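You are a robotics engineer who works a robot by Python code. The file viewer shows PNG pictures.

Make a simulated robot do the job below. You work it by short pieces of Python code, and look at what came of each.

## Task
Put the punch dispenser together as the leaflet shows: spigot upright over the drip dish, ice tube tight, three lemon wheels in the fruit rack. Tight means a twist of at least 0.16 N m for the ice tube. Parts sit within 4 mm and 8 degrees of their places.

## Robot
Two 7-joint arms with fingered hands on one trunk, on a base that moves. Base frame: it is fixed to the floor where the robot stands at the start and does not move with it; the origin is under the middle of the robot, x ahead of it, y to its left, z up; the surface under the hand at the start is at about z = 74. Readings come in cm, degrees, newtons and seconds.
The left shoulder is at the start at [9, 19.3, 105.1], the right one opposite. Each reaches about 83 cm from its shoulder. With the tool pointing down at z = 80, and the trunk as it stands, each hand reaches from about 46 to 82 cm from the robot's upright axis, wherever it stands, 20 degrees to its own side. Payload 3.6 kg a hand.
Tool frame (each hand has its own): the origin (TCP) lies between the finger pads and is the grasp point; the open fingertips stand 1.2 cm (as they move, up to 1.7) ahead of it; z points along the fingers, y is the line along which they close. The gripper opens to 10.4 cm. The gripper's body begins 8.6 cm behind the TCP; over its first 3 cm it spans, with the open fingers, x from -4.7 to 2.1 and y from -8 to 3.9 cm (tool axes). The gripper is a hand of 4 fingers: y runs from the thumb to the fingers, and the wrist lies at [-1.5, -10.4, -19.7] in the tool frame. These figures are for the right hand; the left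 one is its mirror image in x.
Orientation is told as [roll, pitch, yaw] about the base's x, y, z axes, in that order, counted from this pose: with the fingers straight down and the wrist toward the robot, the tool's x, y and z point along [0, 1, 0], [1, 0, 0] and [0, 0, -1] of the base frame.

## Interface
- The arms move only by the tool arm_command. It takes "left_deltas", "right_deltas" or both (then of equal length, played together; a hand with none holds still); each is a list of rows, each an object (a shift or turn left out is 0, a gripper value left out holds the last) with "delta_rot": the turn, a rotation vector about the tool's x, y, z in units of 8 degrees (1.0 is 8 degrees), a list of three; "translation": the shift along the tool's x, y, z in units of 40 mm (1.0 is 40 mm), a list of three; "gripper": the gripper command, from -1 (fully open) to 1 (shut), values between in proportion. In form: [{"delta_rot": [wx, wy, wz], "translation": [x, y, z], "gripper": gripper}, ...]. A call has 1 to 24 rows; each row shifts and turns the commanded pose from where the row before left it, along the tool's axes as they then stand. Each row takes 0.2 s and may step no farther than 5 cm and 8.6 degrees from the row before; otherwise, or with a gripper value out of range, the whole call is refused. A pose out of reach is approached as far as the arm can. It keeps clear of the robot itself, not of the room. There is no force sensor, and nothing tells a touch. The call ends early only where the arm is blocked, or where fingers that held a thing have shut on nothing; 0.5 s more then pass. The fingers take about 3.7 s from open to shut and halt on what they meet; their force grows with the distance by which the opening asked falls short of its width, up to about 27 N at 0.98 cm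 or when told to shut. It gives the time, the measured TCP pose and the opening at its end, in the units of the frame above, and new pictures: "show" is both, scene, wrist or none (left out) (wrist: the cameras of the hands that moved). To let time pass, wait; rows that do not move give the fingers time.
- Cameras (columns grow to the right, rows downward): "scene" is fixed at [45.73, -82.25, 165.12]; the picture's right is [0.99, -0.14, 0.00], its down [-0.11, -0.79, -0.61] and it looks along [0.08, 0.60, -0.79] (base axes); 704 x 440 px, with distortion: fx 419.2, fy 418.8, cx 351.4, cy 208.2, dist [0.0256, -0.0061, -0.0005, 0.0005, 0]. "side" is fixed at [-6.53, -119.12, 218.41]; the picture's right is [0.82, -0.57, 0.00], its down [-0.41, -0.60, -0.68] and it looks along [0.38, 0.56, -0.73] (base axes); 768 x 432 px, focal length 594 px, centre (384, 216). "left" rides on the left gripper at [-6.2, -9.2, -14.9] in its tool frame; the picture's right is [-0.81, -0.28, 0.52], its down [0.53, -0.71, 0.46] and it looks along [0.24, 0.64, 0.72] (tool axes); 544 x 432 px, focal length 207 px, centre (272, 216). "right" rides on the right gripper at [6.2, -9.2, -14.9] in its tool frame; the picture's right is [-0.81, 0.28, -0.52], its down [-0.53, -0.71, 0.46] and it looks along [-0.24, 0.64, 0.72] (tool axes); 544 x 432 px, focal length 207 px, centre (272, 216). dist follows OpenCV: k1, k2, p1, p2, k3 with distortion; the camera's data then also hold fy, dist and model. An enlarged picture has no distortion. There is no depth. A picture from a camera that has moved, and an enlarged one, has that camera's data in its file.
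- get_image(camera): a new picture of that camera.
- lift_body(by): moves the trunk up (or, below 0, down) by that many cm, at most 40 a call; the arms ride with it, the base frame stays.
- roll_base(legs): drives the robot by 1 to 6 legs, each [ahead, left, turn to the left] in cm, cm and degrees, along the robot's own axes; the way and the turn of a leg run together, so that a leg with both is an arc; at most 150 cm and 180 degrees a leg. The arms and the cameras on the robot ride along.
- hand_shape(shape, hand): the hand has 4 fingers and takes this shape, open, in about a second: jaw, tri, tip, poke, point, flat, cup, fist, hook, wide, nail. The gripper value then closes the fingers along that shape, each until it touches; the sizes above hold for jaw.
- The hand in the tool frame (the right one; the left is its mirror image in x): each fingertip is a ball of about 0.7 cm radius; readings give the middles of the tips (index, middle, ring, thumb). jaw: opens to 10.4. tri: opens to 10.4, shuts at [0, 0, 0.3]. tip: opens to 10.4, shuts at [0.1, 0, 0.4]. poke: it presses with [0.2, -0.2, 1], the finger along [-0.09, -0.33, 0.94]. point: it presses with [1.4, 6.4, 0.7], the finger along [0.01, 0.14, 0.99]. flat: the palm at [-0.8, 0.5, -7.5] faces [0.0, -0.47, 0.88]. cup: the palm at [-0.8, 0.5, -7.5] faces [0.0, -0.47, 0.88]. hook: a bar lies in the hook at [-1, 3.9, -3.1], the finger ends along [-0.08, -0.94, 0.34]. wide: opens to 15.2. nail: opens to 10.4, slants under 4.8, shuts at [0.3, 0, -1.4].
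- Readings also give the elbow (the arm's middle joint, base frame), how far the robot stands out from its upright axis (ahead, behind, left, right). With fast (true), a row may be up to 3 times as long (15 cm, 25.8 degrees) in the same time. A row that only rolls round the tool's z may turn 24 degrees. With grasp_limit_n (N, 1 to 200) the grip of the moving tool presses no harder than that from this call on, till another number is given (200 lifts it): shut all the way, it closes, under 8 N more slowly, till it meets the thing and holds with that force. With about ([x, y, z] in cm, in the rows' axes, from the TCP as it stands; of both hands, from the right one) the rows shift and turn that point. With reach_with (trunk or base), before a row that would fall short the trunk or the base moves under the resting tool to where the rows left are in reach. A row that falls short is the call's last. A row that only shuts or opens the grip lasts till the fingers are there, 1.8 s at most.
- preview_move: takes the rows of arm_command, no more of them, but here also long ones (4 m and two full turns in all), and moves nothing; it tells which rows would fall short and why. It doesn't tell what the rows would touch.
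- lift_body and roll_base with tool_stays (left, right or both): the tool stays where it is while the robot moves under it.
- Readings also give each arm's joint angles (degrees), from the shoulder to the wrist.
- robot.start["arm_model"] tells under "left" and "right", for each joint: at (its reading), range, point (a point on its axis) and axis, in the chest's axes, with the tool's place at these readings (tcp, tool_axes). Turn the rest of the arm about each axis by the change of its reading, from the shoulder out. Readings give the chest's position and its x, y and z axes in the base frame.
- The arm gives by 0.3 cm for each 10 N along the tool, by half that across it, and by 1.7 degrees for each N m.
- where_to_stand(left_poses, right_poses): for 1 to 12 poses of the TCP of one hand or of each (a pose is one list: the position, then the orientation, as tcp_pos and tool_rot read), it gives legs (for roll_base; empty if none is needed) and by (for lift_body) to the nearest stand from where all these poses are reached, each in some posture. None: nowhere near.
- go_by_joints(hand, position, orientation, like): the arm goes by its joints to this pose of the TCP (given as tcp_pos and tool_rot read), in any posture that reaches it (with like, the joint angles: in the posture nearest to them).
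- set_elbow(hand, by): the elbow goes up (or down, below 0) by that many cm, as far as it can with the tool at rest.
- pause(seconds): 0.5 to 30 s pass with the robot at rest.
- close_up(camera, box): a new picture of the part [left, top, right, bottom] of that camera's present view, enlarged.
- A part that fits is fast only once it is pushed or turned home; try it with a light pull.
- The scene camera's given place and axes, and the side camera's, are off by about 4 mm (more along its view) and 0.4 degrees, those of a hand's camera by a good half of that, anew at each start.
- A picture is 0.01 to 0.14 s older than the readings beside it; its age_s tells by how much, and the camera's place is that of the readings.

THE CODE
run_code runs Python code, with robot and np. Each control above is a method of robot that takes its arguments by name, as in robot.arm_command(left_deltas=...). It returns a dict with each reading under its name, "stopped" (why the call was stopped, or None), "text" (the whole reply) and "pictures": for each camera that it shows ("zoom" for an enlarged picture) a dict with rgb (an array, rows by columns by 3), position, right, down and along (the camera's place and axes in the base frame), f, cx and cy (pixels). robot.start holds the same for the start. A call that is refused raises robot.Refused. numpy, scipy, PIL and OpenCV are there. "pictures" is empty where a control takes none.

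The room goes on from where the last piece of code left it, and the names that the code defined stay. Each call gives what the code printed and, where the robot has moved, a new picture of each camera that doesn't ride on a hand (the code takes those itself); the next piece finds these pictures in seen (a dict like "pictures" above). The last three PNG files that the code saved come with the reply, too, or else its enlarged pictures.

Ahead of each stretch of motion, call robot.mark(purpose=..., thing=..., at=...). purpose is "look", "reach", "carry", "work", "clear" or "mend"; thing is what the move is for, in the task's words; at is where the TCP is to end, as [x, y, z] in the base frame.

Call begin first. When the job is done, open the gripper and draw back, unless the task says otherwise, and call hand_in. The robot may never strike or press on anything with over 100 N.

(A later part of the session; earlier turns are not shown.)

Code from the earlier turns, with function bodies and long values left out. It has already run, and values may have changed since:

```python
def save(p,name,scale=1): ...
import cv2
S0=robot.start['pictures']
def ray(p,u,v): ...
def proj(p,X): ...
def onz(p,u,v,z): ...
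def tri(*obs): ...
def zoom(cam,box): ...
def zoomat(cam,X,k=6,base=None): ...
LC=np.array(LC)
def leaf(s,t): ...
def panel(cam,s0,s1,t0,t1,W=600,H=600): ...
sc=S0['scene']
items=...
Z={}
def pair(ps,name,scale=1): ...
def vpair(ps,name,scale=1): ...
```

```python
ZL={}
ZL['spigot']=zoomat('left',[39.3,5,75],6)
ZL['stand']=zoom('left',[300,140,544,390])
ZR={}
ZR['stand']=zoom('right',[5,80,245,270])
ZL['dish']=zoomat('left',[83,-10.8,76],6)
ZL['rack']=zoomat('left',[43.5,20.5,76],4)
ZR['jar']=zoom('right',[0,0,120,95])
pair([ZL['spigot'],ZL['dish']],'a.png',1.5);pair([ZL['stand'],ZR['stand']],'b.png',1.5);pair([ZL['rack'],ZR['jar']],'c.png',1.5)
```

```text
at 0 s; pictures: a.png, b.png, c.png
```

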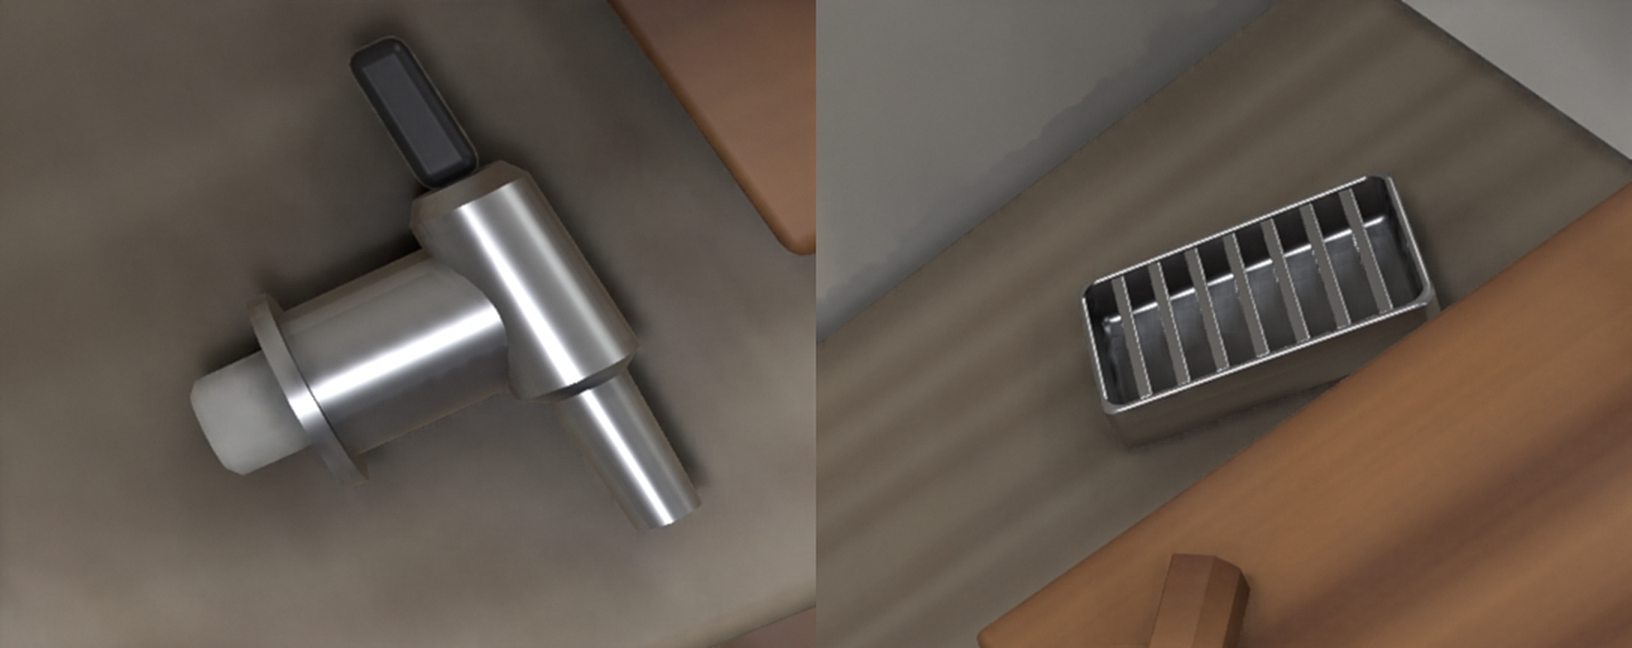

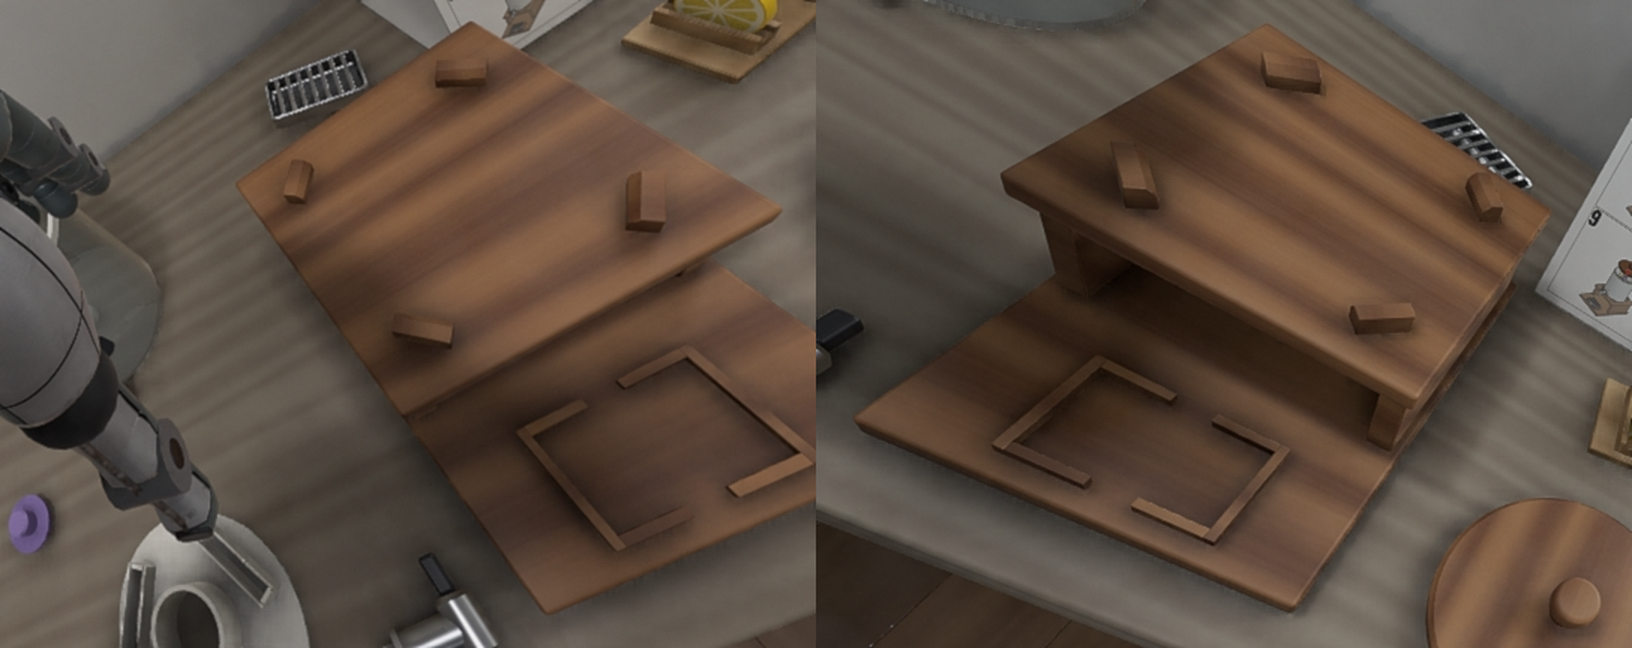

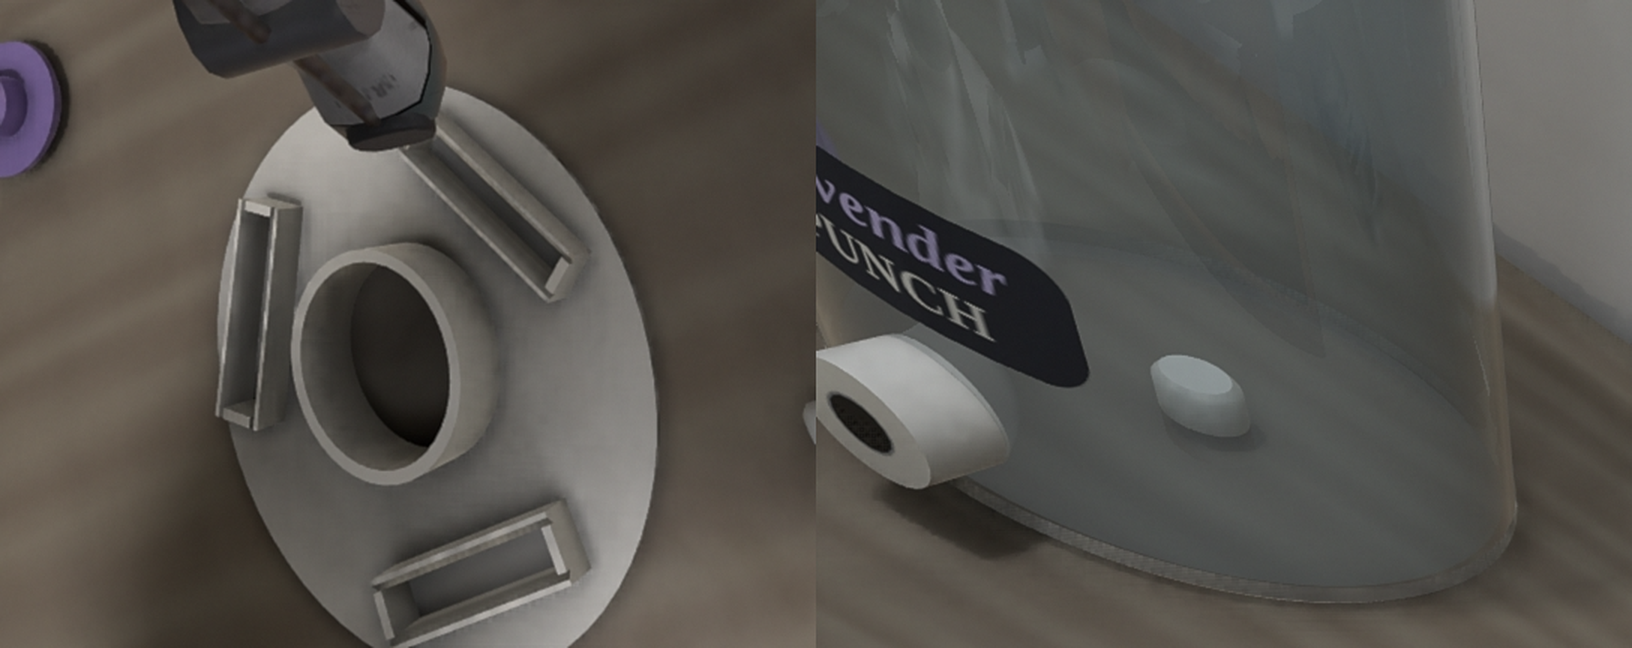

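```python
from scipy.spatial.transform import Rotation as Rot, Slerp
from scipy.optimize import least_squares
for k in S0: S0[k]['cam']=k
for k in Z: Z[k][0]['cam']='scene';Z[k][1]['cam']='side'
for k in ZL: ZL[k]['cam']='left'
for k in ZR: ZR[k]['cam']='right'
def zoom(cam,box):
    p=robot.close_up(camera=cam,box=[int(round(x)) for x in box])['pictures']['zoom'];p['cam']=cam;return p
def img(cam):
    p=robot.get_image(camera=cam)['pictures'][cam];p['cam']=cam;return p
CAL={k:np.zeros(6) for k in S0}
def cor(p,cal=None):
    c=(cal or CAL)[p['cam']]
    R=np.array([p['right'],p['down'],p['along']],float).T
    U,_,Vt=np.linalg.svd(R);R=U@Vt
    q=dict(p);q['position']=np.array(p['position'])+R@c[:3]
    R2=R@Rot.from_rotvec(np.radians(c[3:])).as_matrix()
    q['right'],q['down'],q['along']=R2.T
    return q
def zoomat(cam,X,k=6):
    b=cor(S0[cam] if cam in('scene','side') else img(cam))
    u,v=proj(b,X)[0]; h,w=b['rgb'].shape[:2]
    W=w/k/2;H=h/k/2
    u=min(max(u,W),w-W);v=min(max(v,H),h-H)
    return zoom(cam,[u-W,v-H,u+W,v+H])
LM={}
def add(n,p,u,v): LM.setdefault(n,[]).append((p,u,v))
for n,uv in dict(tFL=(226,75),tBL=(493,38),tBR=(579,252),tFR=(279,301),bFR=(133,401),bFL=(98,177),fBL=(211,203),fBR=(233,314),fFR=(137,328)).items(): add(n,Z['stand'][0],*uv)
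for n,uv in dict(tFL=(940,137),tBL=(1129,34),tBR=(1281,168),bFR=(987,411),fBR=(1028,319),fFR=(963,357)).items(): add(n,Z['stand'][1],uv[0]-704,uv[1])
for n,uv in dict(tBL=(236,183),tBR=(471,21),tFR=(782,210),tFL=(404,413),bFL=(549,612),fBL=(517,429),fBR=(687,346),fFL=(620,548)).items(): add(n,ZL['stand'],uv[0]/1.5,uv[1]/1.5)
for n,uv in dict(tFL=(1001,175),tBL=(1266,25),tBR=(1550,212),tFR=(1416,398),bFL=(855,421),bFR=(1293,604),fBL=(1100,356),fBR=(1289,449),fFR=(1213,541),fFL=(993,445)).items(): add(n,ZR['stand'],(uv[0]-816)/1.5,uv[1]/1.5)
for n in LM: print(n,*[np.array(a) for a in tri(*LM[n])])
# leaflet patches
def rect(p,X,e1,e2,half,res):
    n=int(2*half/res)
    uv=proj(cor(p),[X-half*e1-half*e2,X+half*e1-half*e2,X+half*e1+half*e2,X-half*e1+half*e2])-0.5
    M=cv2.getPerspectiveTransform(uv.astype(np.float32),np.float32([[0,0],[n,0],[n,n],[0,n]])-0.5)
    return cv2.warpPerspective(p['rgb'],M,(n,n),flags=cv2.INTER_CUBIC)
def match(ref,p,X,e1,e2,half=3.5,res=0.04,srch=1.5):
    a=cv2.GaussianBlur(cv2.cvtColor(rect(ref,X,e1,e2,half,res),cv2.COLOR_RGB2GRAY).astype(np.float32),(0,0),2)
    b=cv2.GaussianBlur(cv2.cvtColor(rect(p,X,e1,e2,half+srch,res),cv2.COLOR_RGB2GRAY).astype(np.float32),(0,0),2)
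    r=cv2.matchTemplate(b,a,cv2.TM_CCOEFF_NORMED);_,m,_,l=cv2.minMaxLoc(r)
    o=(np.array(l)-(r.shape[0]-1)/2)*res
    return proj(cor(p),X+o[0]*e1+o[1]*e2)[0],m,o
le1=(LC[1]-LC[0]);le1/=np.linalg.norm(le1);le2=(LC[3]-LC[0]+LC[2]-LC[1]);le2-=le1*(le2@le1);le2/=np.linalg.norm(le2)
LREF={}
for n,(s,t) in dict(p1=(.13,.27),p2=(.38,.27),p3=(.62,.27),p4=(.87,.27),p5=(.13,.55),p6=(.38,.55),p8=(.87,.55),p9=(.13,.83),p10=(.43,.83),p11=(.8,.83)).items():
    X=leaf(s,t);ref=zoomat('side',X);LREF[n]=(ref,X);LM[n]=[(ref,*proj(cor(ref),X)[0])]
    for cam in('scene','left','right'):
        z=zoomat(cam,X,5);uv,m,o=match(ref,z,X,le1,le2)
        print(n,cam,round(m,2),o)
        if m>0.9: add(n,z,*uv)
```

```text
tFL [49.53 -1.17 85.61] [0.12 0.21 0.13 0.34]
tBL [70.67  0.27 85.59] [0.05 0.27 0.08 0.3 ]
tBR [ 72.1  -21.57  85.55] [0.08 0.23 0.03 0.17]
tFR [ 50.96 -22.97  85.49] [0.03 0.15 0.17]
bFR [ 40.17 -23.75  76.89] [0.25 0.2  0.23]
bFL [38.72 -1.94 76.41] [0.21 0.18 0.35]
fBL [47.47 -6.72 77.39] [0.18 0.16 0.27]
fBR [ 48.   -17.69  77.56] [0.13 0.18 0.19 0.33]
fFR [ 40.88 -18.61  78.41] [0.12 0.1  0.12]
fFL [40.47 -7.18 77.22] [0.2 0.2]
p1 scene 1.0 [0.18 0.06]
p1 left 1.0 [0.14 0.14]
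p1 right 0.99 [0.14 0.26]
p2 scene 1.0 [0.18 0.02]
p2 left 0.98 [0.14 0.14]
p2 right 0.99 [0.02 0.26]
p3 scene 1.0 [ 0.18 -0.02]
p3 left 0.16 [ 1.26 -1.46]
p3 right 0.97 [-0.14  0.22]
p4 scene 1.0 [ 0.18 -0.1 ]
p4 left 0.0 [-1.5 -1.5]
p4 right 0.73 [-0.26  0.18]
p5 scene 1.0 [0.22 0.06]
p5 left 0.99 [-0.02  0.18]
p5 right 0.99 [0.06 0.22]
p6 scene 0.99 [0.18 0.02]
p6 left 0.99 [0.06 0.14]
p6 right 0.98 [-0.06  0.18]
p8 scene 0.99 [ 0.22 -0.06]
p8 left 0.23 [-0.38  1.5 ]
p8 right 0.31 [ 1.5 -1.5]
p9 scene 1.0 [0.26 0.02]
p9 left 0.94 [-0.14  0.14]
p9 right 0.99 [-0.02  0.18]
p10 scene 1.0 [0.22 0.02]
p10 left 1.0 [0.06 0.14]
p10 right 0.99 [-0.06  0.06]
p11 scene 1.0 [ 0.26 -0.02]
p11 left 0.46 [0.5  0.14]
p11 right 0.34 [ 1.5  -0.66]
at 0 s; pictures: 095_zoom.png, 097_zoom.png, 099_zoom.png
```

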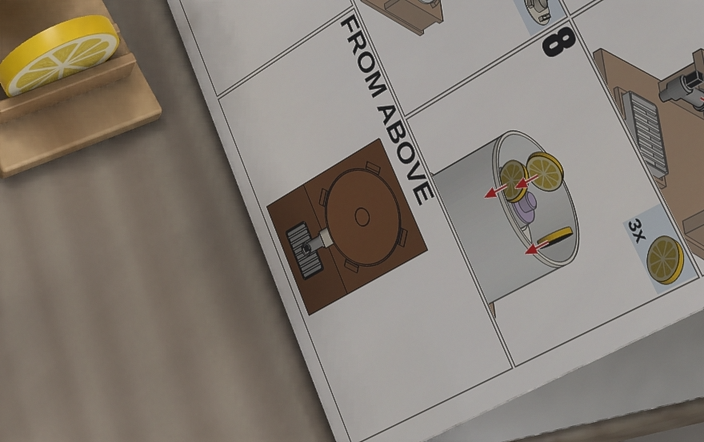

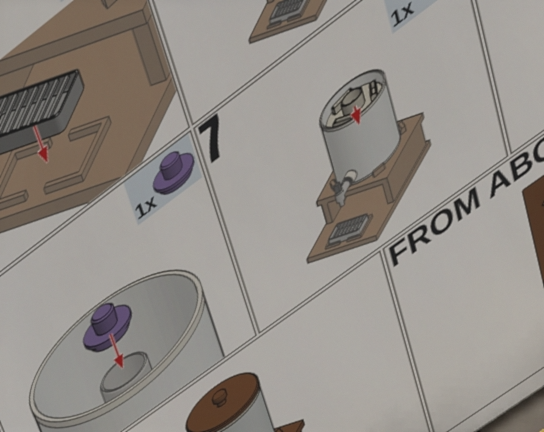

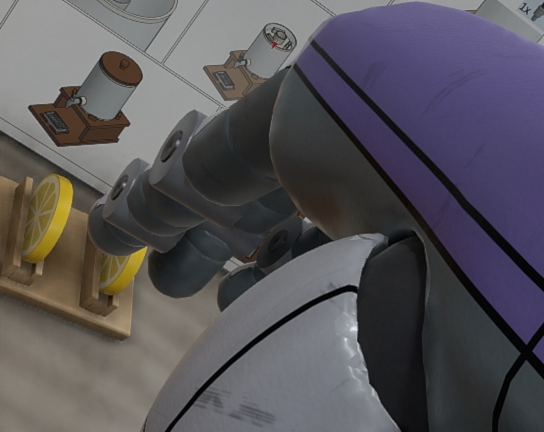

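```python
LM['fFR']=[o for o in LM['fFR'] if o[0]['cam']!='scene']
add('stud',Z['jar'][0],348,307);add('stud',Z['jar'][1],1100-704,283);add('stud',ZR['jar'],(1196-816)/1.5,377/1.5)
add('hole',Z['jar'][1],990-704,323);add('hole',ZR['jar'],(861-816)/1.5,422/1.5)
add('rackc',Z['rack'][0],350.5,183);add('rackc',Z['rack'][1],1088-704,177);add('rackc',ZL['rack'],378/1.5,364/1.5)
LEVEL=[['tFL','tBL','tBR','tFR'],['bFR','bFL'],['fBL','fBR','fFR','fFL']]
PRI={'scene':[.4,.4,.6,.4,.4,.4],'side':[.4,.4,.6,.4,.4,.4],'left':[.22,.22,.3,.22,.22,.22],'right':[.22,.22,.3,.22,.22,.22]}
def bundle(verbose=True):
    names=[n for n in LM if len(LM[n])>1];cams=list(CAL)
    x0=np.r_[np.concatenate([CAL[c] for c in cams]),np.concatenate([tri(*[(cor(p),u,v) for p,u,v in LM[n]])[0] for n in names])]
    def un(x):
        return {c:x[6*i:6*i+6] for i,c in enumerate(cams)},dict(zip(names,x[24:].reshape(-1,3)))
    def f(x):
        cal,P=un(x);r=[cal[c]/np.array(PRI[c]) for c in cams];cache={}
        for n in names:
            s=0.04 if n[0]=='p' else 0.08
            for p,u,v in LM[n]:
                if id(p) not in cache: cache[id(p)]=cor(p,cal)
                q=cache[id(p)]
                r.append((proj(q,P[n])[0]-[u,v])/p['f']*((P[n]-q['position'])@q['along'])/s)
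        for L in LEVEL:
            zz=np.array([P[n][2] for n in L]);r.append((zz-zz.mean())/0.02)
        return np.concatenate(r)
    s=least_squares(f,x0,loss='soft_l1',f_scale=2)
    cal,P=un(s.x);CAL.update(cal)
    print(s.cost,CAL)
    if verbose:
        for n in names: print(n,P[n],np.array(tri(*[(cor(p),u,v) for p,u,v in LM[n]])[1]))
    return P
P=bundle()
def T(*obs):
    X,e=tri(*[(cor(p),u,v) for p,u,v in obs]);print(X,np.array(e));return X
def OZ(p,u,v,z): return onz(cor(p),u,v,z)
```

```text
16.131800837146812 {'scene': array([ 0.01,  0.27,  0.27,  0.12,  0.16, -0.03]), 'right': array([ 0.04, -0.01, -0.41, -0.08, -0.01,  0.06]), 'left': array([ 0.04,  0.  ,  0.25,  0.02, -0.09, -0.12]), 'side': array([ 0.04, -0.14,  0.08, -0.11,  0.08, -0.09])}
tFL [49.78 -0.99 85.27] [0.12 0.2  0.09 0.04]
tBL [71.01  0.42 85.27] [0.   0.03 0.06 0.05]
tBR [ 72.43 -21.54  85.27] [0.02 0.08 0.06 0.11]
tFR [ 51.18 -22.9   85.27] [0.05 0.08 0.05]
bFR [ 40.42 -23.52  76.14] [0.09 0.05 0.03]
bFL [38.88 -1.75 76.14] [0.03 0.02 0.03]
fBL [47.68 -6.56 77.14] [0.03 0.03 0.01]
fBR [ 48.25 -17.62  77.15] [0.01 0.03 0.07 0.09]
fFR [ 41.3  -18.08  77.15] [0.06 0.06]
fFL [40.52 -7.03 77.15] [0.02 0.02]
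p1 [ 85.42 -27.78  94.01] [0.   0.01 0.01 0.02]
p2 [ 86.07 -38.16  94.01] [0.01 0.01 0.01 0.02]
p3 [ 86.71 -48.1   94.01] [0. 0. 0.]
p4 [ 87.46 -58.43  93.9 ] [0.01 0.01]
p5 [ 81.26 -28.08  86.78] [0.01 0.01 0.02 0.02]
p6 [ 81.9  -38.46  86.77] [0.02 0.01 0.01 0.02]
p8 [ 83.23 -58.77  86.66] [0. 0.]
p9 [ 77.09 -28.4   79.57] [0.01 0.   0.01 0.02]
p10 [ 77.86 -40.88  79.54] [0.01 0.01 0.01 0.02]
p11 [ 78.87 -56.19  79.38] [0.01 0.01]
stud [73.02 22.13 76.68] [0.06 0.04 0.02]
hole [62.1  21.8  77.91] [0.03 0.03]
rackc [44.02 20.15 78.73] [0.05 0.04 0.06]
at 0 s; pictures: none, as the robot has not moved
```

```python
def circ(c,r,n=72,a0=0,a1=360,e1=(1,0,0),e2=(0,1,0)):
    a=np.radians(np.linspace(a0,a1,n));return np.array(c,float)+r*(np.outer(np.cos(a),e1)+np.outer(np.sin(a),e2))
def fitc(obs,z=None,r=None,z0=80):
    # obs: list of (pic,[(u,v)...]) of a horizontal circle
    R=[ray(cor(p),u,v) for p,L in obs for u,v in L]
    O=np.array([a for a,b in R]);D=np.array([b for a,b in R])
    def pts(zz): return O+D*((zz-O[:,2])/D[:,2])[:,None]
    q=pts(z or z0);c=q.mean(0)
    def f(x):
        q=pts(z or x[2]);return np.r_[np.hypot(q[:,0]-x[0],q[:,1]-x[1])-(r or x[3]),1e-6*x[2:]]
    s=least_squares(f,[c[0],c[1],z or z0,np.linalg.norm(q-c,axis=1).mean()])
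    x=s.x.copy();x[2]=z or x[2];x[3]=r or x[3]
    print('circle',x,'rms',round(np.sqrt(np.mean(s.fun**2)),3));return x
def sh(L,dx=704,s=1): return [((u-dx)/s,v/s) for u,v in L]
def ov(p,curves,scale=1.5,col=None):
    im=cv2.resize(p['rgb'],None,fx=scale,fy=scale,interpolation=cv2.INTER_CUBIC)
    cols=[(255,0,0),(0,255,0),(0,200,255),(255,255,0),(255,0,255)]
    for i,c in enumerate(curves):
        uv=proj(cor(p),c)*scale-0.5
        if len(uv)==1: cv2.drawMarker(im,tuple(int(round(a)) for a in uv[0]),cols[i%5],cv2.MARKER_CROSS,10,1)
        else: cv2.polylines(im,[np.round(np.clip(uv,-1e4,1e4)*16).astype(np.int32)],False,cols[i%5],1,cv2.LINE_AA,4)
    return {'rgb':im}
print('jar rim outer');jr=fitc([(Z['jar'][0],[(239,98),(358,26),(499,106),(380,180),(290,37),(450,46)]),(Z['jar'][1],sh([(978,117),(1092,47),(1201,112),(1087,185)]))],z0=95)
print('jar rim inner');ji=fitc([(Z['jar'][0],[(245,98),(358,31),(493,106),(380,175)]),(Z['jar'][1],sh([(984,117),(1092,52),(1196,112),(1087,180)]))],z0=95)
print('jar bottom');jb=fitc([(Z['jar'][0],[(350,398),(234,335),(463,340)]),(Z['jar'][1],sh([(1095,364),(1205,295),(1040,355)])),(ZR['jar'],sh([(1330,602),(1517,520),(1100,554),(1480,574)],816,1.5))],z0=74)
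print('tube top outer');tt=fitc([(Z['tube'][0],[(284,160),(364,82),(452,170),(371,250)]),(Z['tube'][1],sh([(1050,120),(1103,73),(1165,123),(1112,170)]))],z0=90)
print('tube top inner');ti=fitc([(Z['tube'][0],[(293,160),(364,90),(443,170),(371,242)]),(Z['tube'][1],sh([(1056,120),(1103,78),(1159,123),(1112,165)]))],z0=90)
print('tube flange');tf=fitc([(Z['tube'][0],[(253,220),(360,326),(452,238),(280,150),(290,296),(425,299)]),(Z['tube'][1],sh([(1025,188),(1100,250),(1167,196),(1043,149),(1050,233),(1148,234)]))],z0=85)
print('tube bottom');tb=fitc([(Z['tube'][0],[(255,320),(328,391),(280,372),(380,369)]),(Z['tube'][1],sh([(1022,318),(1078,365),(1129,332),(1042,353)]))],z0=74)
print('lid');lo=fitc([(Z['lid'][0],[(161,230),(352,51),(543,225),(352,400)]),(Z['lid'][1],sh([(932,215),(1087,83),(1242,212),(1087,338)]))],z0=76)
print('rack collar outer');ro=fitc([(Z['rack'][0],[(295,183),(351,143),(406,180),(350,222)]),(Z['rack'][1],sh([(1035,179),(1088,140),(1141,174),(1088,213)])),(ZL['rack'],sh([(292,355),(366,248),(462,380),(388,485)],0,1.5))])
print('rack collar inner');ri=fitc([(Z['rack'][0],[(301,183),(351,149),(399,180),(350,216)]),(Z['rack'][1],sh([(1041,179),(1088,145),(1134,174),(1088,208)])),(ZL['rack'],sh([(301,355),(366,262),(450,380),(388,470)],0,1.5))])
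print('rack disc');rd=fitc([(Z['rack'][0],[(209,245),(502,232),(350,339),(250,311),(460,303)]),(Z['rack'][1],sh([(957,238),(1232,205),(1000,302),(1000,160)])),(ZL['rack'],sh([(217,320),(657,420),(570,168),(280,575),(600,610),(260,155)],0,1.5))])
knob=T((Z['lid'][0],351,189),(Z['lid'][1],1086-704,179))
pair(Z['cap'],'a.png')
pair([ov(p,[circ(jr[:3],jr[3]),circ(jb[:3],jb[3])],1.2) for p in Z['jar']],'b.png')
```

```text
jar rim outer
circle [73.11 22.29 94.53  9.01] rms 0.09
jar rim inner
circle [73.19 22.35 94.43  8.48] rms 0.088
jar bottom
circle [73.18 22.4  75.13  9.03] rms 0.124
tube top outer
circle [ 56.71 -60.41  90.57   2.42] rms 0.014
tube top inner
circle [ 56.71 -60.42  90.58   2.18] rms 0.008
tube flange
circle [ 56.71 -60.43  85.22   3.05] rms 0.031
tube bottom
circle [ 56.67 -60.47  74.59   2.46] rms 0.023
lid
circle [ 48.05 -38.23  76.4    8.78] rms 0.043
rack collar outer
circle [44.08 20.28 78.67  2.94] rms 0.08
rack collar inner
circle [44.06 20.33 78.63  2.56] rms 0.046
rack disc
circle [44.07 20.48 74.98  7.83] rms 0.106
[ 48.07 -38.15  78.96] [0.02 0.02]
at 0 s; pictures: a.png, b.png
```

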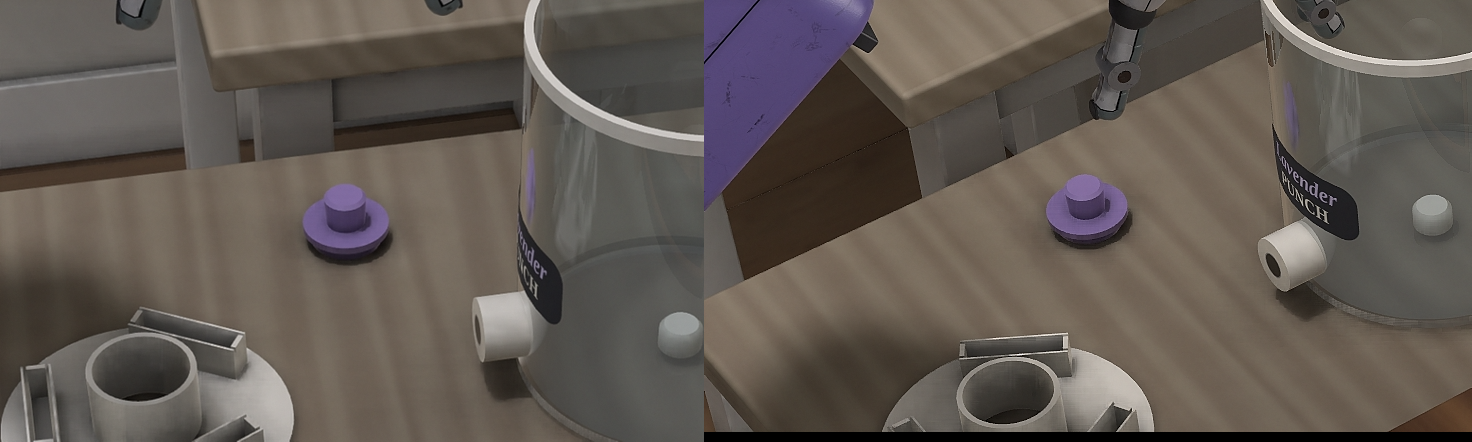

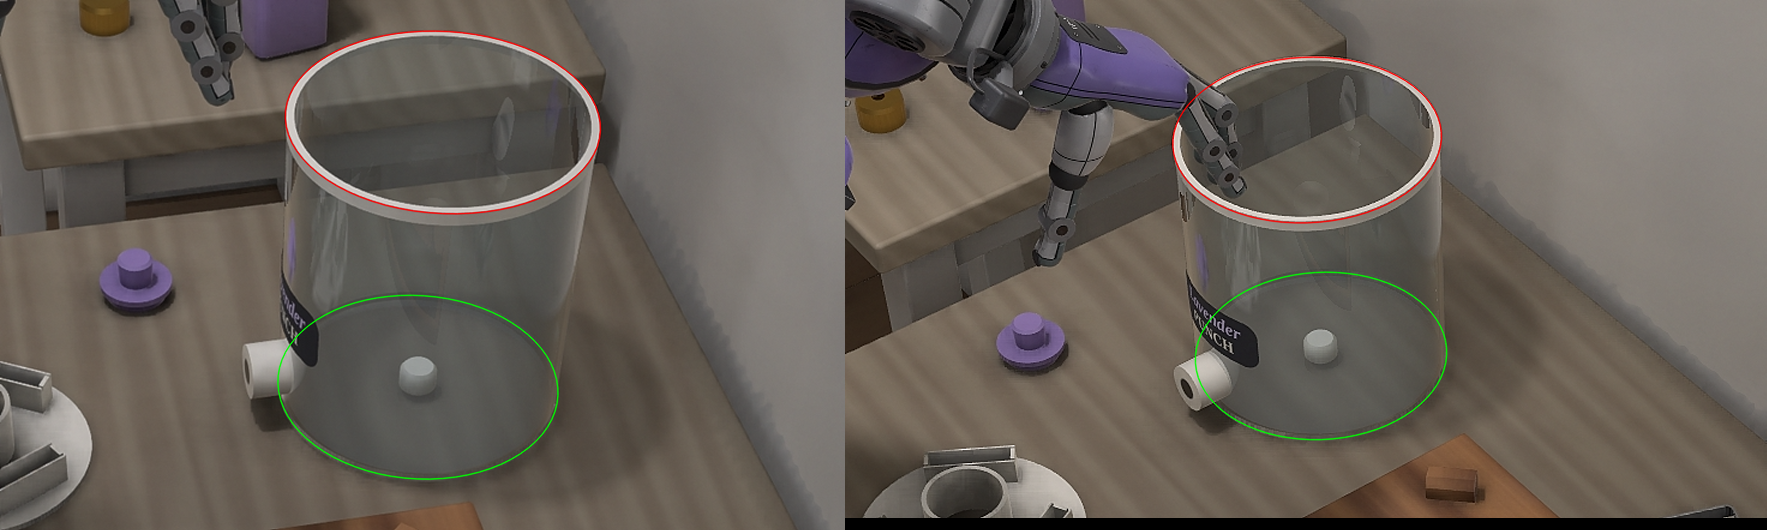

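```python
a,b=Z['dish'];c=ZL['dish']
L=lambda u,v:((u-816)/1.5,v/1.5)
print('dish')
D=np.array([T((a,298,139),(b,1018-704,153),(c,*L(1108,414))),T((a,421,141),(b,1117-704,144),(c,*L(1077,290))),T((b,1171-704,263),(c,*L(1390,170))),T((a,288,296),(b,1070-704,283),(c,*L(1434,302)))])
print(D.mean(0),np.linalg.norm(D-np.roll(D,1,0),axis=1),[np.degrees(np.arctan2(*(D[i]-D[j])[1::-1])) for i,j in[(1,0),(2,3),(0,3),(1,2)]])
print('cap');a,b=Z['cap']
capk=T((a,345,194),(b,1084-704,186))
fitc([(a,[(303,222),(389,222),(346,249)]),(b,sh([(1046,210),(1128,208),(1087,234)]))])
fitc([(a,[(325,197),(365,197),(345,209)]),(b,sh([(1066,189),(1104,189),(1085,201)]))])
print('lemon board');a,b=Z['lemons']
B=np.array([T((a,196,99),(b,928-704,179)),T((a,353,414),(b,1148-704,335)),T((a,512,352),(b,1232-704,253))])
print(np.degrees(np.arctan2(*(B[0]-B[1])[1::-1])),np.degrees(np.arctan2(*(B[2]-B[1])[1::-1])))
def ortho(p,c,half,res=0.02,grid=1):
    im=rect(p,np.array(c,float),np.array([0,-1.,0]),np.array([-1.,0,0]),half,res).copy()
    n=im.shape[0]
    for x in np.arange(np.ceil(c[0]-half),c[0]+half,grid):
        v=int((c[0]+half-x)/res);cv2.line(im,(0,v),(12,v),(255,255,0),1);cv2.putText(im,'%g'%x,(14,v+4),0,0.4,(255,255,0),1)
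        for y in np.arange(np.ceil(c[1]-half),c[1]+half,grid):
            u=int((c[1]+half-y)/res);cv2.circle(im,(u,v),1,(255,0,0),-1)
    for y in np.arange(np.ceil(c[1]-half),c[1]+half,grid):
        u=int((c[1]+half-y)/res);cv2.line(im,(u,0),(u,12),(255,255,0),1);cv2.putText(im,'%g'%y,(u-8,24),0,0.4,(255,255,0),1)
    return {'rgb':im}
pair([ortho(ZL['spigot'],[39.5,5,75.8],6.5),ortho(Z['spigot'][0],[39.5,5,75.8],6.5)],'a.png')
pair([ortho(ZL['rack'],[44,20.3,76.8],9,0.03),ortho(Z['rack'][0],[44,20.3,76.8],9,0.03),ortho(Z['rack'][1],[44,20.3,76.8],9,0.03)],'b.png')
ZL['lem']=zoomat('left',[66,-37,78],5);ZR['lem']=zoomat('right',[67,-41,78],6)
pair([ZL['lem'],ZR['lem']],'c.png',1.5)
```

```text
dish
[81.8  -6.04 77.05] [0.28 0.4  0.14]
[87.33 -7.64 76.8 ] [0.41 0.3  0.25]
[ 84.19 -17.04  76.64] [0.08 0.08]
[ 78.81 -15.21  76.68] [0.11 0.12 0.04]
[ 83.03 -11.48  76.79] [9.65 5.76 9.91 5.68] [np.float64(-16.08293179024646), np.float64(-18.762721578333768), np.float64(71.94059569736552), np.float64(71.550270023375)]
cap
[56.27 34.59 77.66] [0.01 0.01]
circle [56.33 34.8  75.7   2.45] rms 0.05
circle [56.24 34.39 77.64  1.13] rms 0.023
lemon board
[ 62.23 -34.21  75.38] [0.02 0.02]
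[ 65.93 -50.53  75.62] [0.03 0.03]
[ 73.56 -48.84  75.76] [0.02 0.02]
102.77444744883745 12.472357171340347
at 0 s; pictures: a.png, b.png, c.png
```

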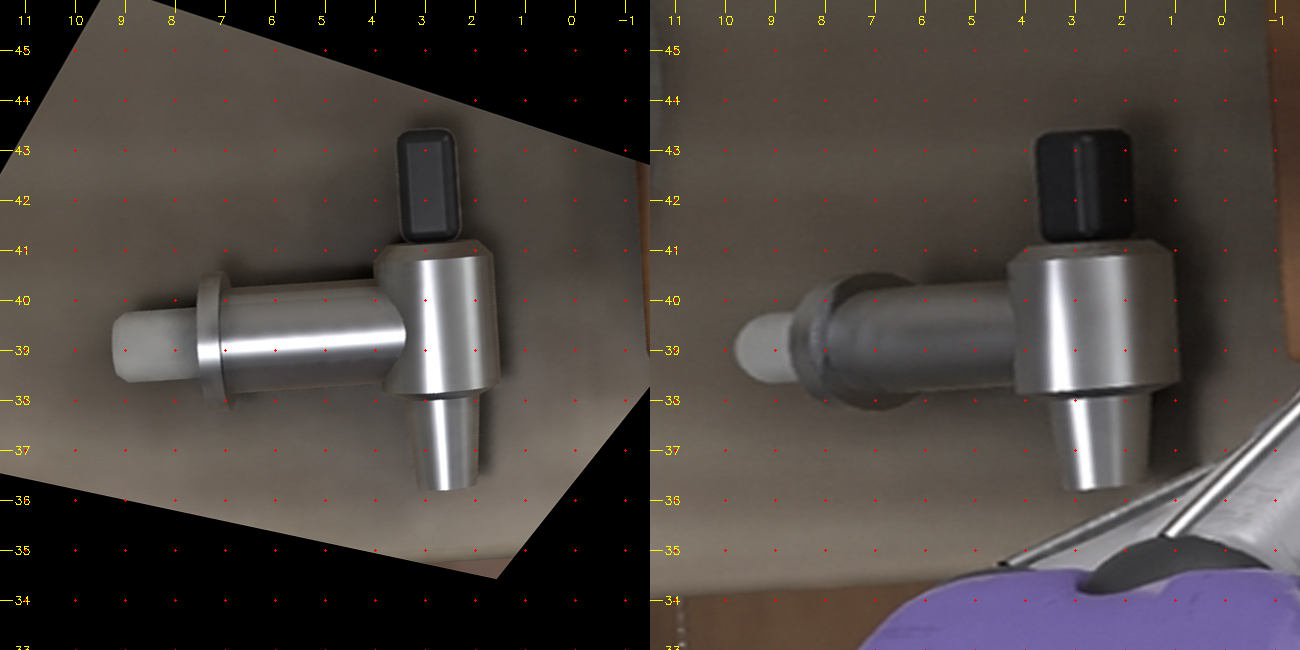

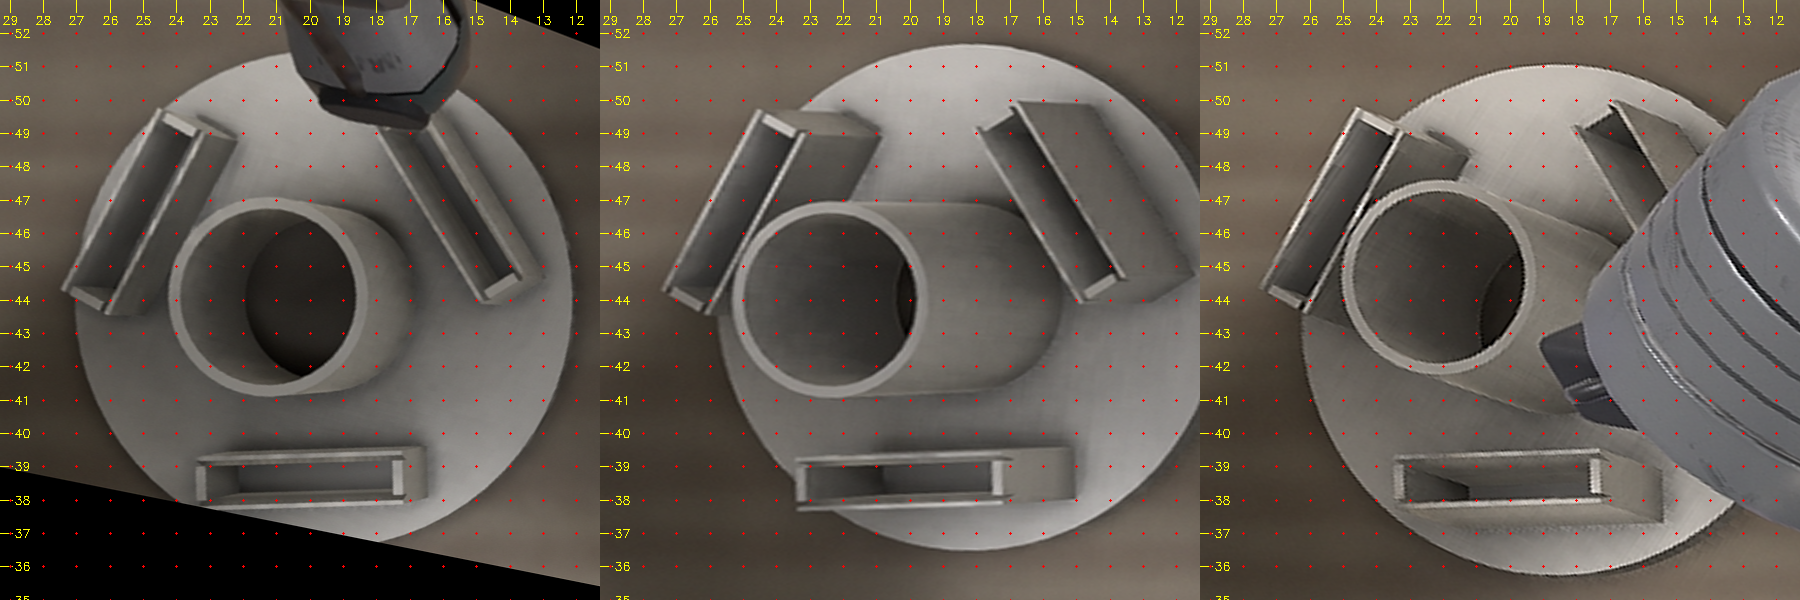

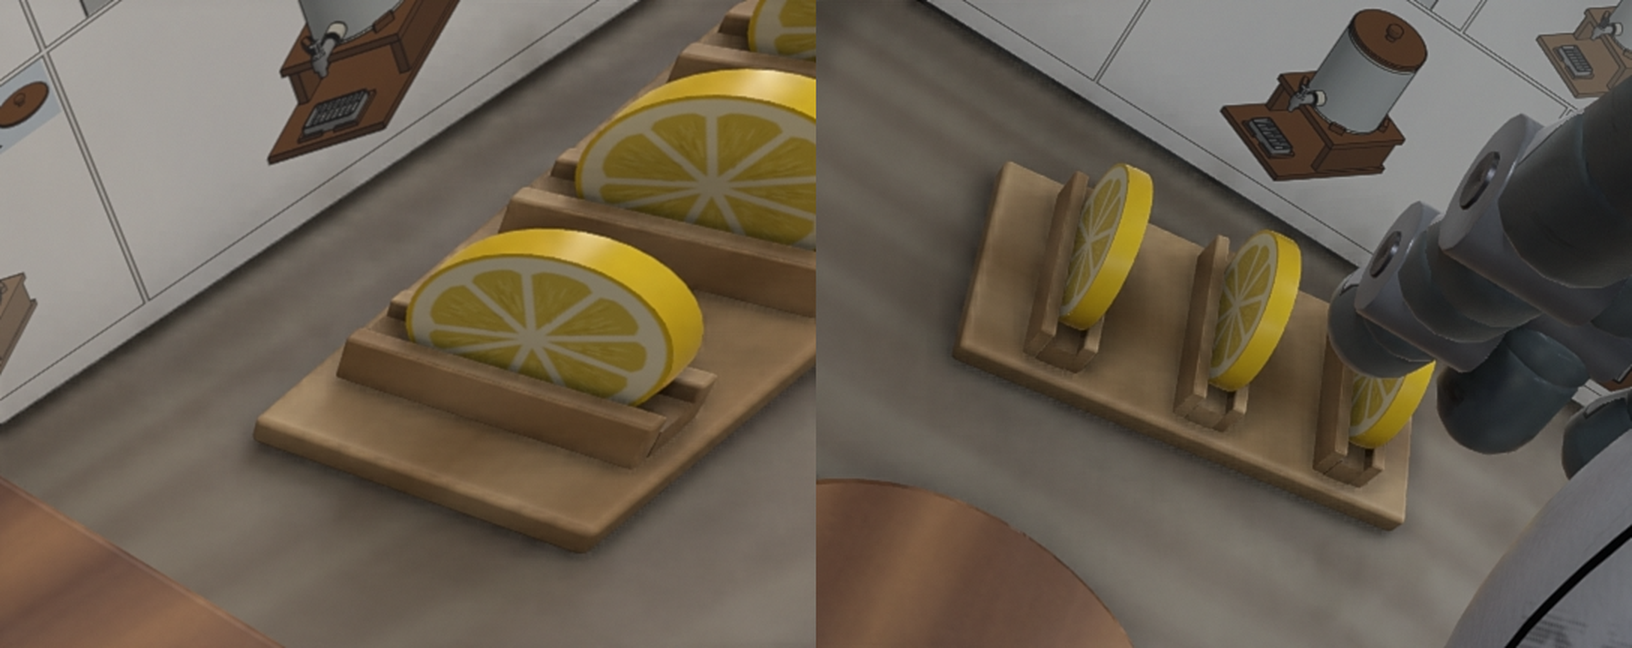

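```python
R0=np.array([[0,1,0],[1,0,0],[0,0,-1.]]).T
def Rm(rpy): return Rot.from_euler('xyz',rpy,degrees=True).as_matrix()@R0
def rpy(R): return Rot.from_matrix(R@R0.T).as_euler('xyz',degrees=True)
ST=dict(robot.start)
def pose(h,s=None):
    s=s or ST;return np.array(s[h+'_tcp_pos'],float),Rm(s[h+'_tool_rot'])
def tips(h,s=None):
    s=s or ST;p,R=pose(h,s);return p+np.array(s[h+'_fingertips'])@R.T
def toolgrid(h,x=0,ys=range(-12,9,2),zs=range(-16,3,2)):
    p,R=pose(h);ys=list(ys);zs=list(zs)
    return [p+np.array([[x,y,zs[0]],[x,y,zs[-1]]])@R.T for y in ys]+[p+np.array([[x,ys[0],z],[x,ys[-1],z]])@R.T for z in zs]
def plane(p,c,e1,e2,half,res=0.03,grid=2):
    im=rect(p,np.array(c,float),np.array(e1,float),np.array(e2,float),half,res).copy()
    g=np.arange(-np.floor(half/grid)*grid,half,grid)
    for a in g:
        k=int((a+half)/res);cv2.putText(im,'%g'%a,(2,k+4),0,0.4,(255,255,0),1);cv2.putText(im,'%g'%a,(k-8,12),0,0.4,(255,255,0),1)
        for b in g: cv2.circle(im,(k,int((b+half)/res)),2 if a==0 or b==0 else 1,(255,0,0),-1)
    return {'rgb':im}
p_,R_=pose('left')
a=zoomat('side',p_+R_@[0,-3,-8],4);b=zoomat('scene',p_+R_@[0,-3,-8],4)
pair([plane(a,p_,R_[:,1],R_[:,2],22,0.055),plane(b,p_,R_[:,1],R_[:,2],16,0.04)],'a.png')
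p_,R_=pose('right')
c=zoomat('side',p_+R_@[0,-3,-8],3.5);d=zoomat('scene',p_+R_@[0,-3,-8],3.5)
pair([ov(c,[[t] for t in tips('right')],1.2),ov(d,[[t] for t in tips('right')],1.2)],'b.png')
pair([ov(a,[[t] for t in tips('left')],1.2),ov(b,[[t] for t in tips('left')],1.2)],'c.png')
```

```text
at 0 s; pictures: a.png, b.png, c.png
```

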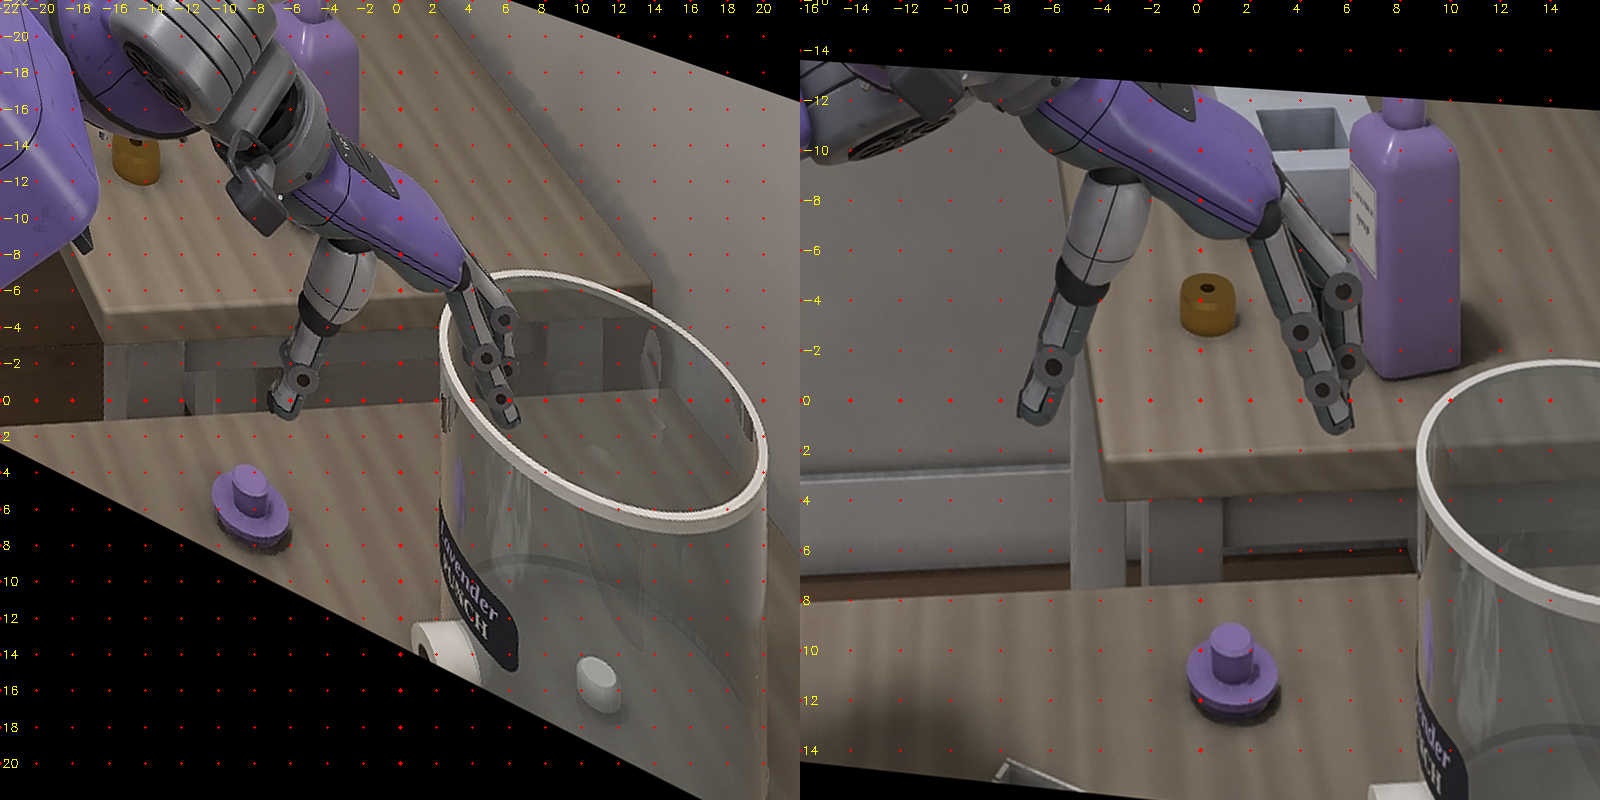

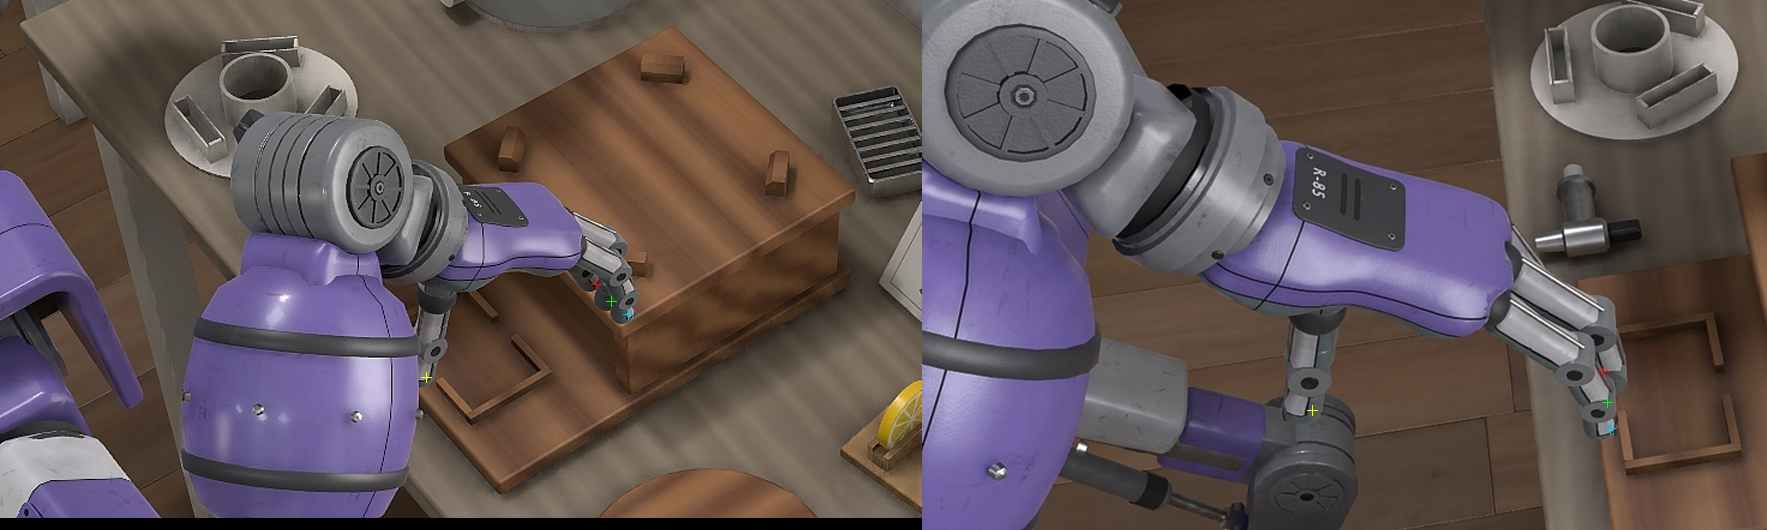

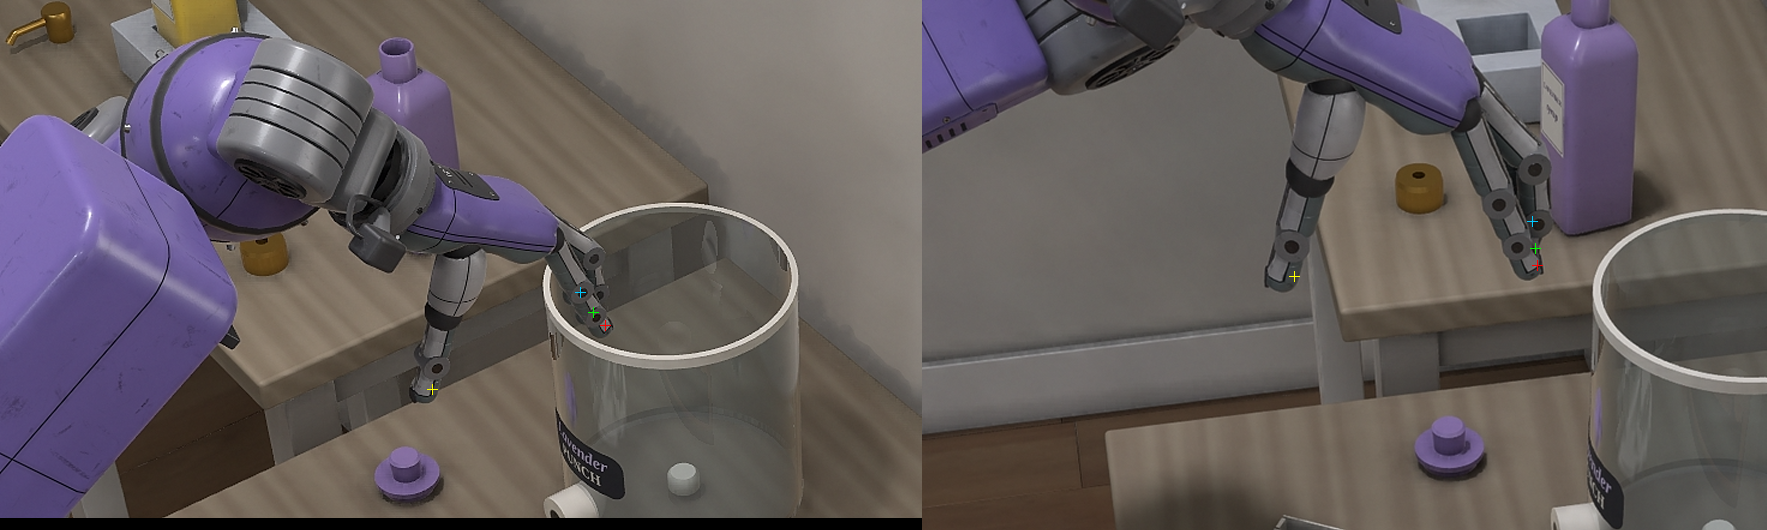

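```python
HZ={}
for h in('left','right'):
    t=tips(h);HZ[h]=(zoomat(h,t[3],5),zoomat(h,t[0],5),zoomat('scene',(t[0]+t[3])/2,6),zoomat('side',(t[0]+t[3])/2,6))
def balls(p,ts,r=0.7):
    q=cor(p);out=[]
    for t in ts:
        d=t-q['position'];d/=np.linalg.norm(d);e1=np.cross(d,[0.1,0.2,1]);e1/=np.linalg.norm(e1)
        out.append(circ(t,r,30,e1=e1,e2=np.cross(d,e1)))
    return out
pair([ov(p,balls(p,tips(h)),0.9) for h in HZ for p in HZ[h][:2]],'a.png')
pair([ov(p,balls(p,tips('left')),1.25) for p in HZ['left'][2:]],'b.png')
pair([ov(p,balls(p,tips('right')),1.25) for p in HZ['right'][2:]],'c.png')
for h in HZ:
    p_,R_=pose(h);print(h,R_.T@(S0[h]['position']-p_),R_.T@S0[h]['along'],R_.T@(HZ[h][0]['position']-p_))
```

```text
left [ -6.27  -9.45 -14.94] [0.24 0.65 0.72] [ -6.27  -9.45 -14.94]
right [  6.33  -9.43 -14.92] [-0.24  0.64  0.72] [  6.33  -9.43 -14.92]
at 0 s; pictures: a.png, b.png, c.png
```

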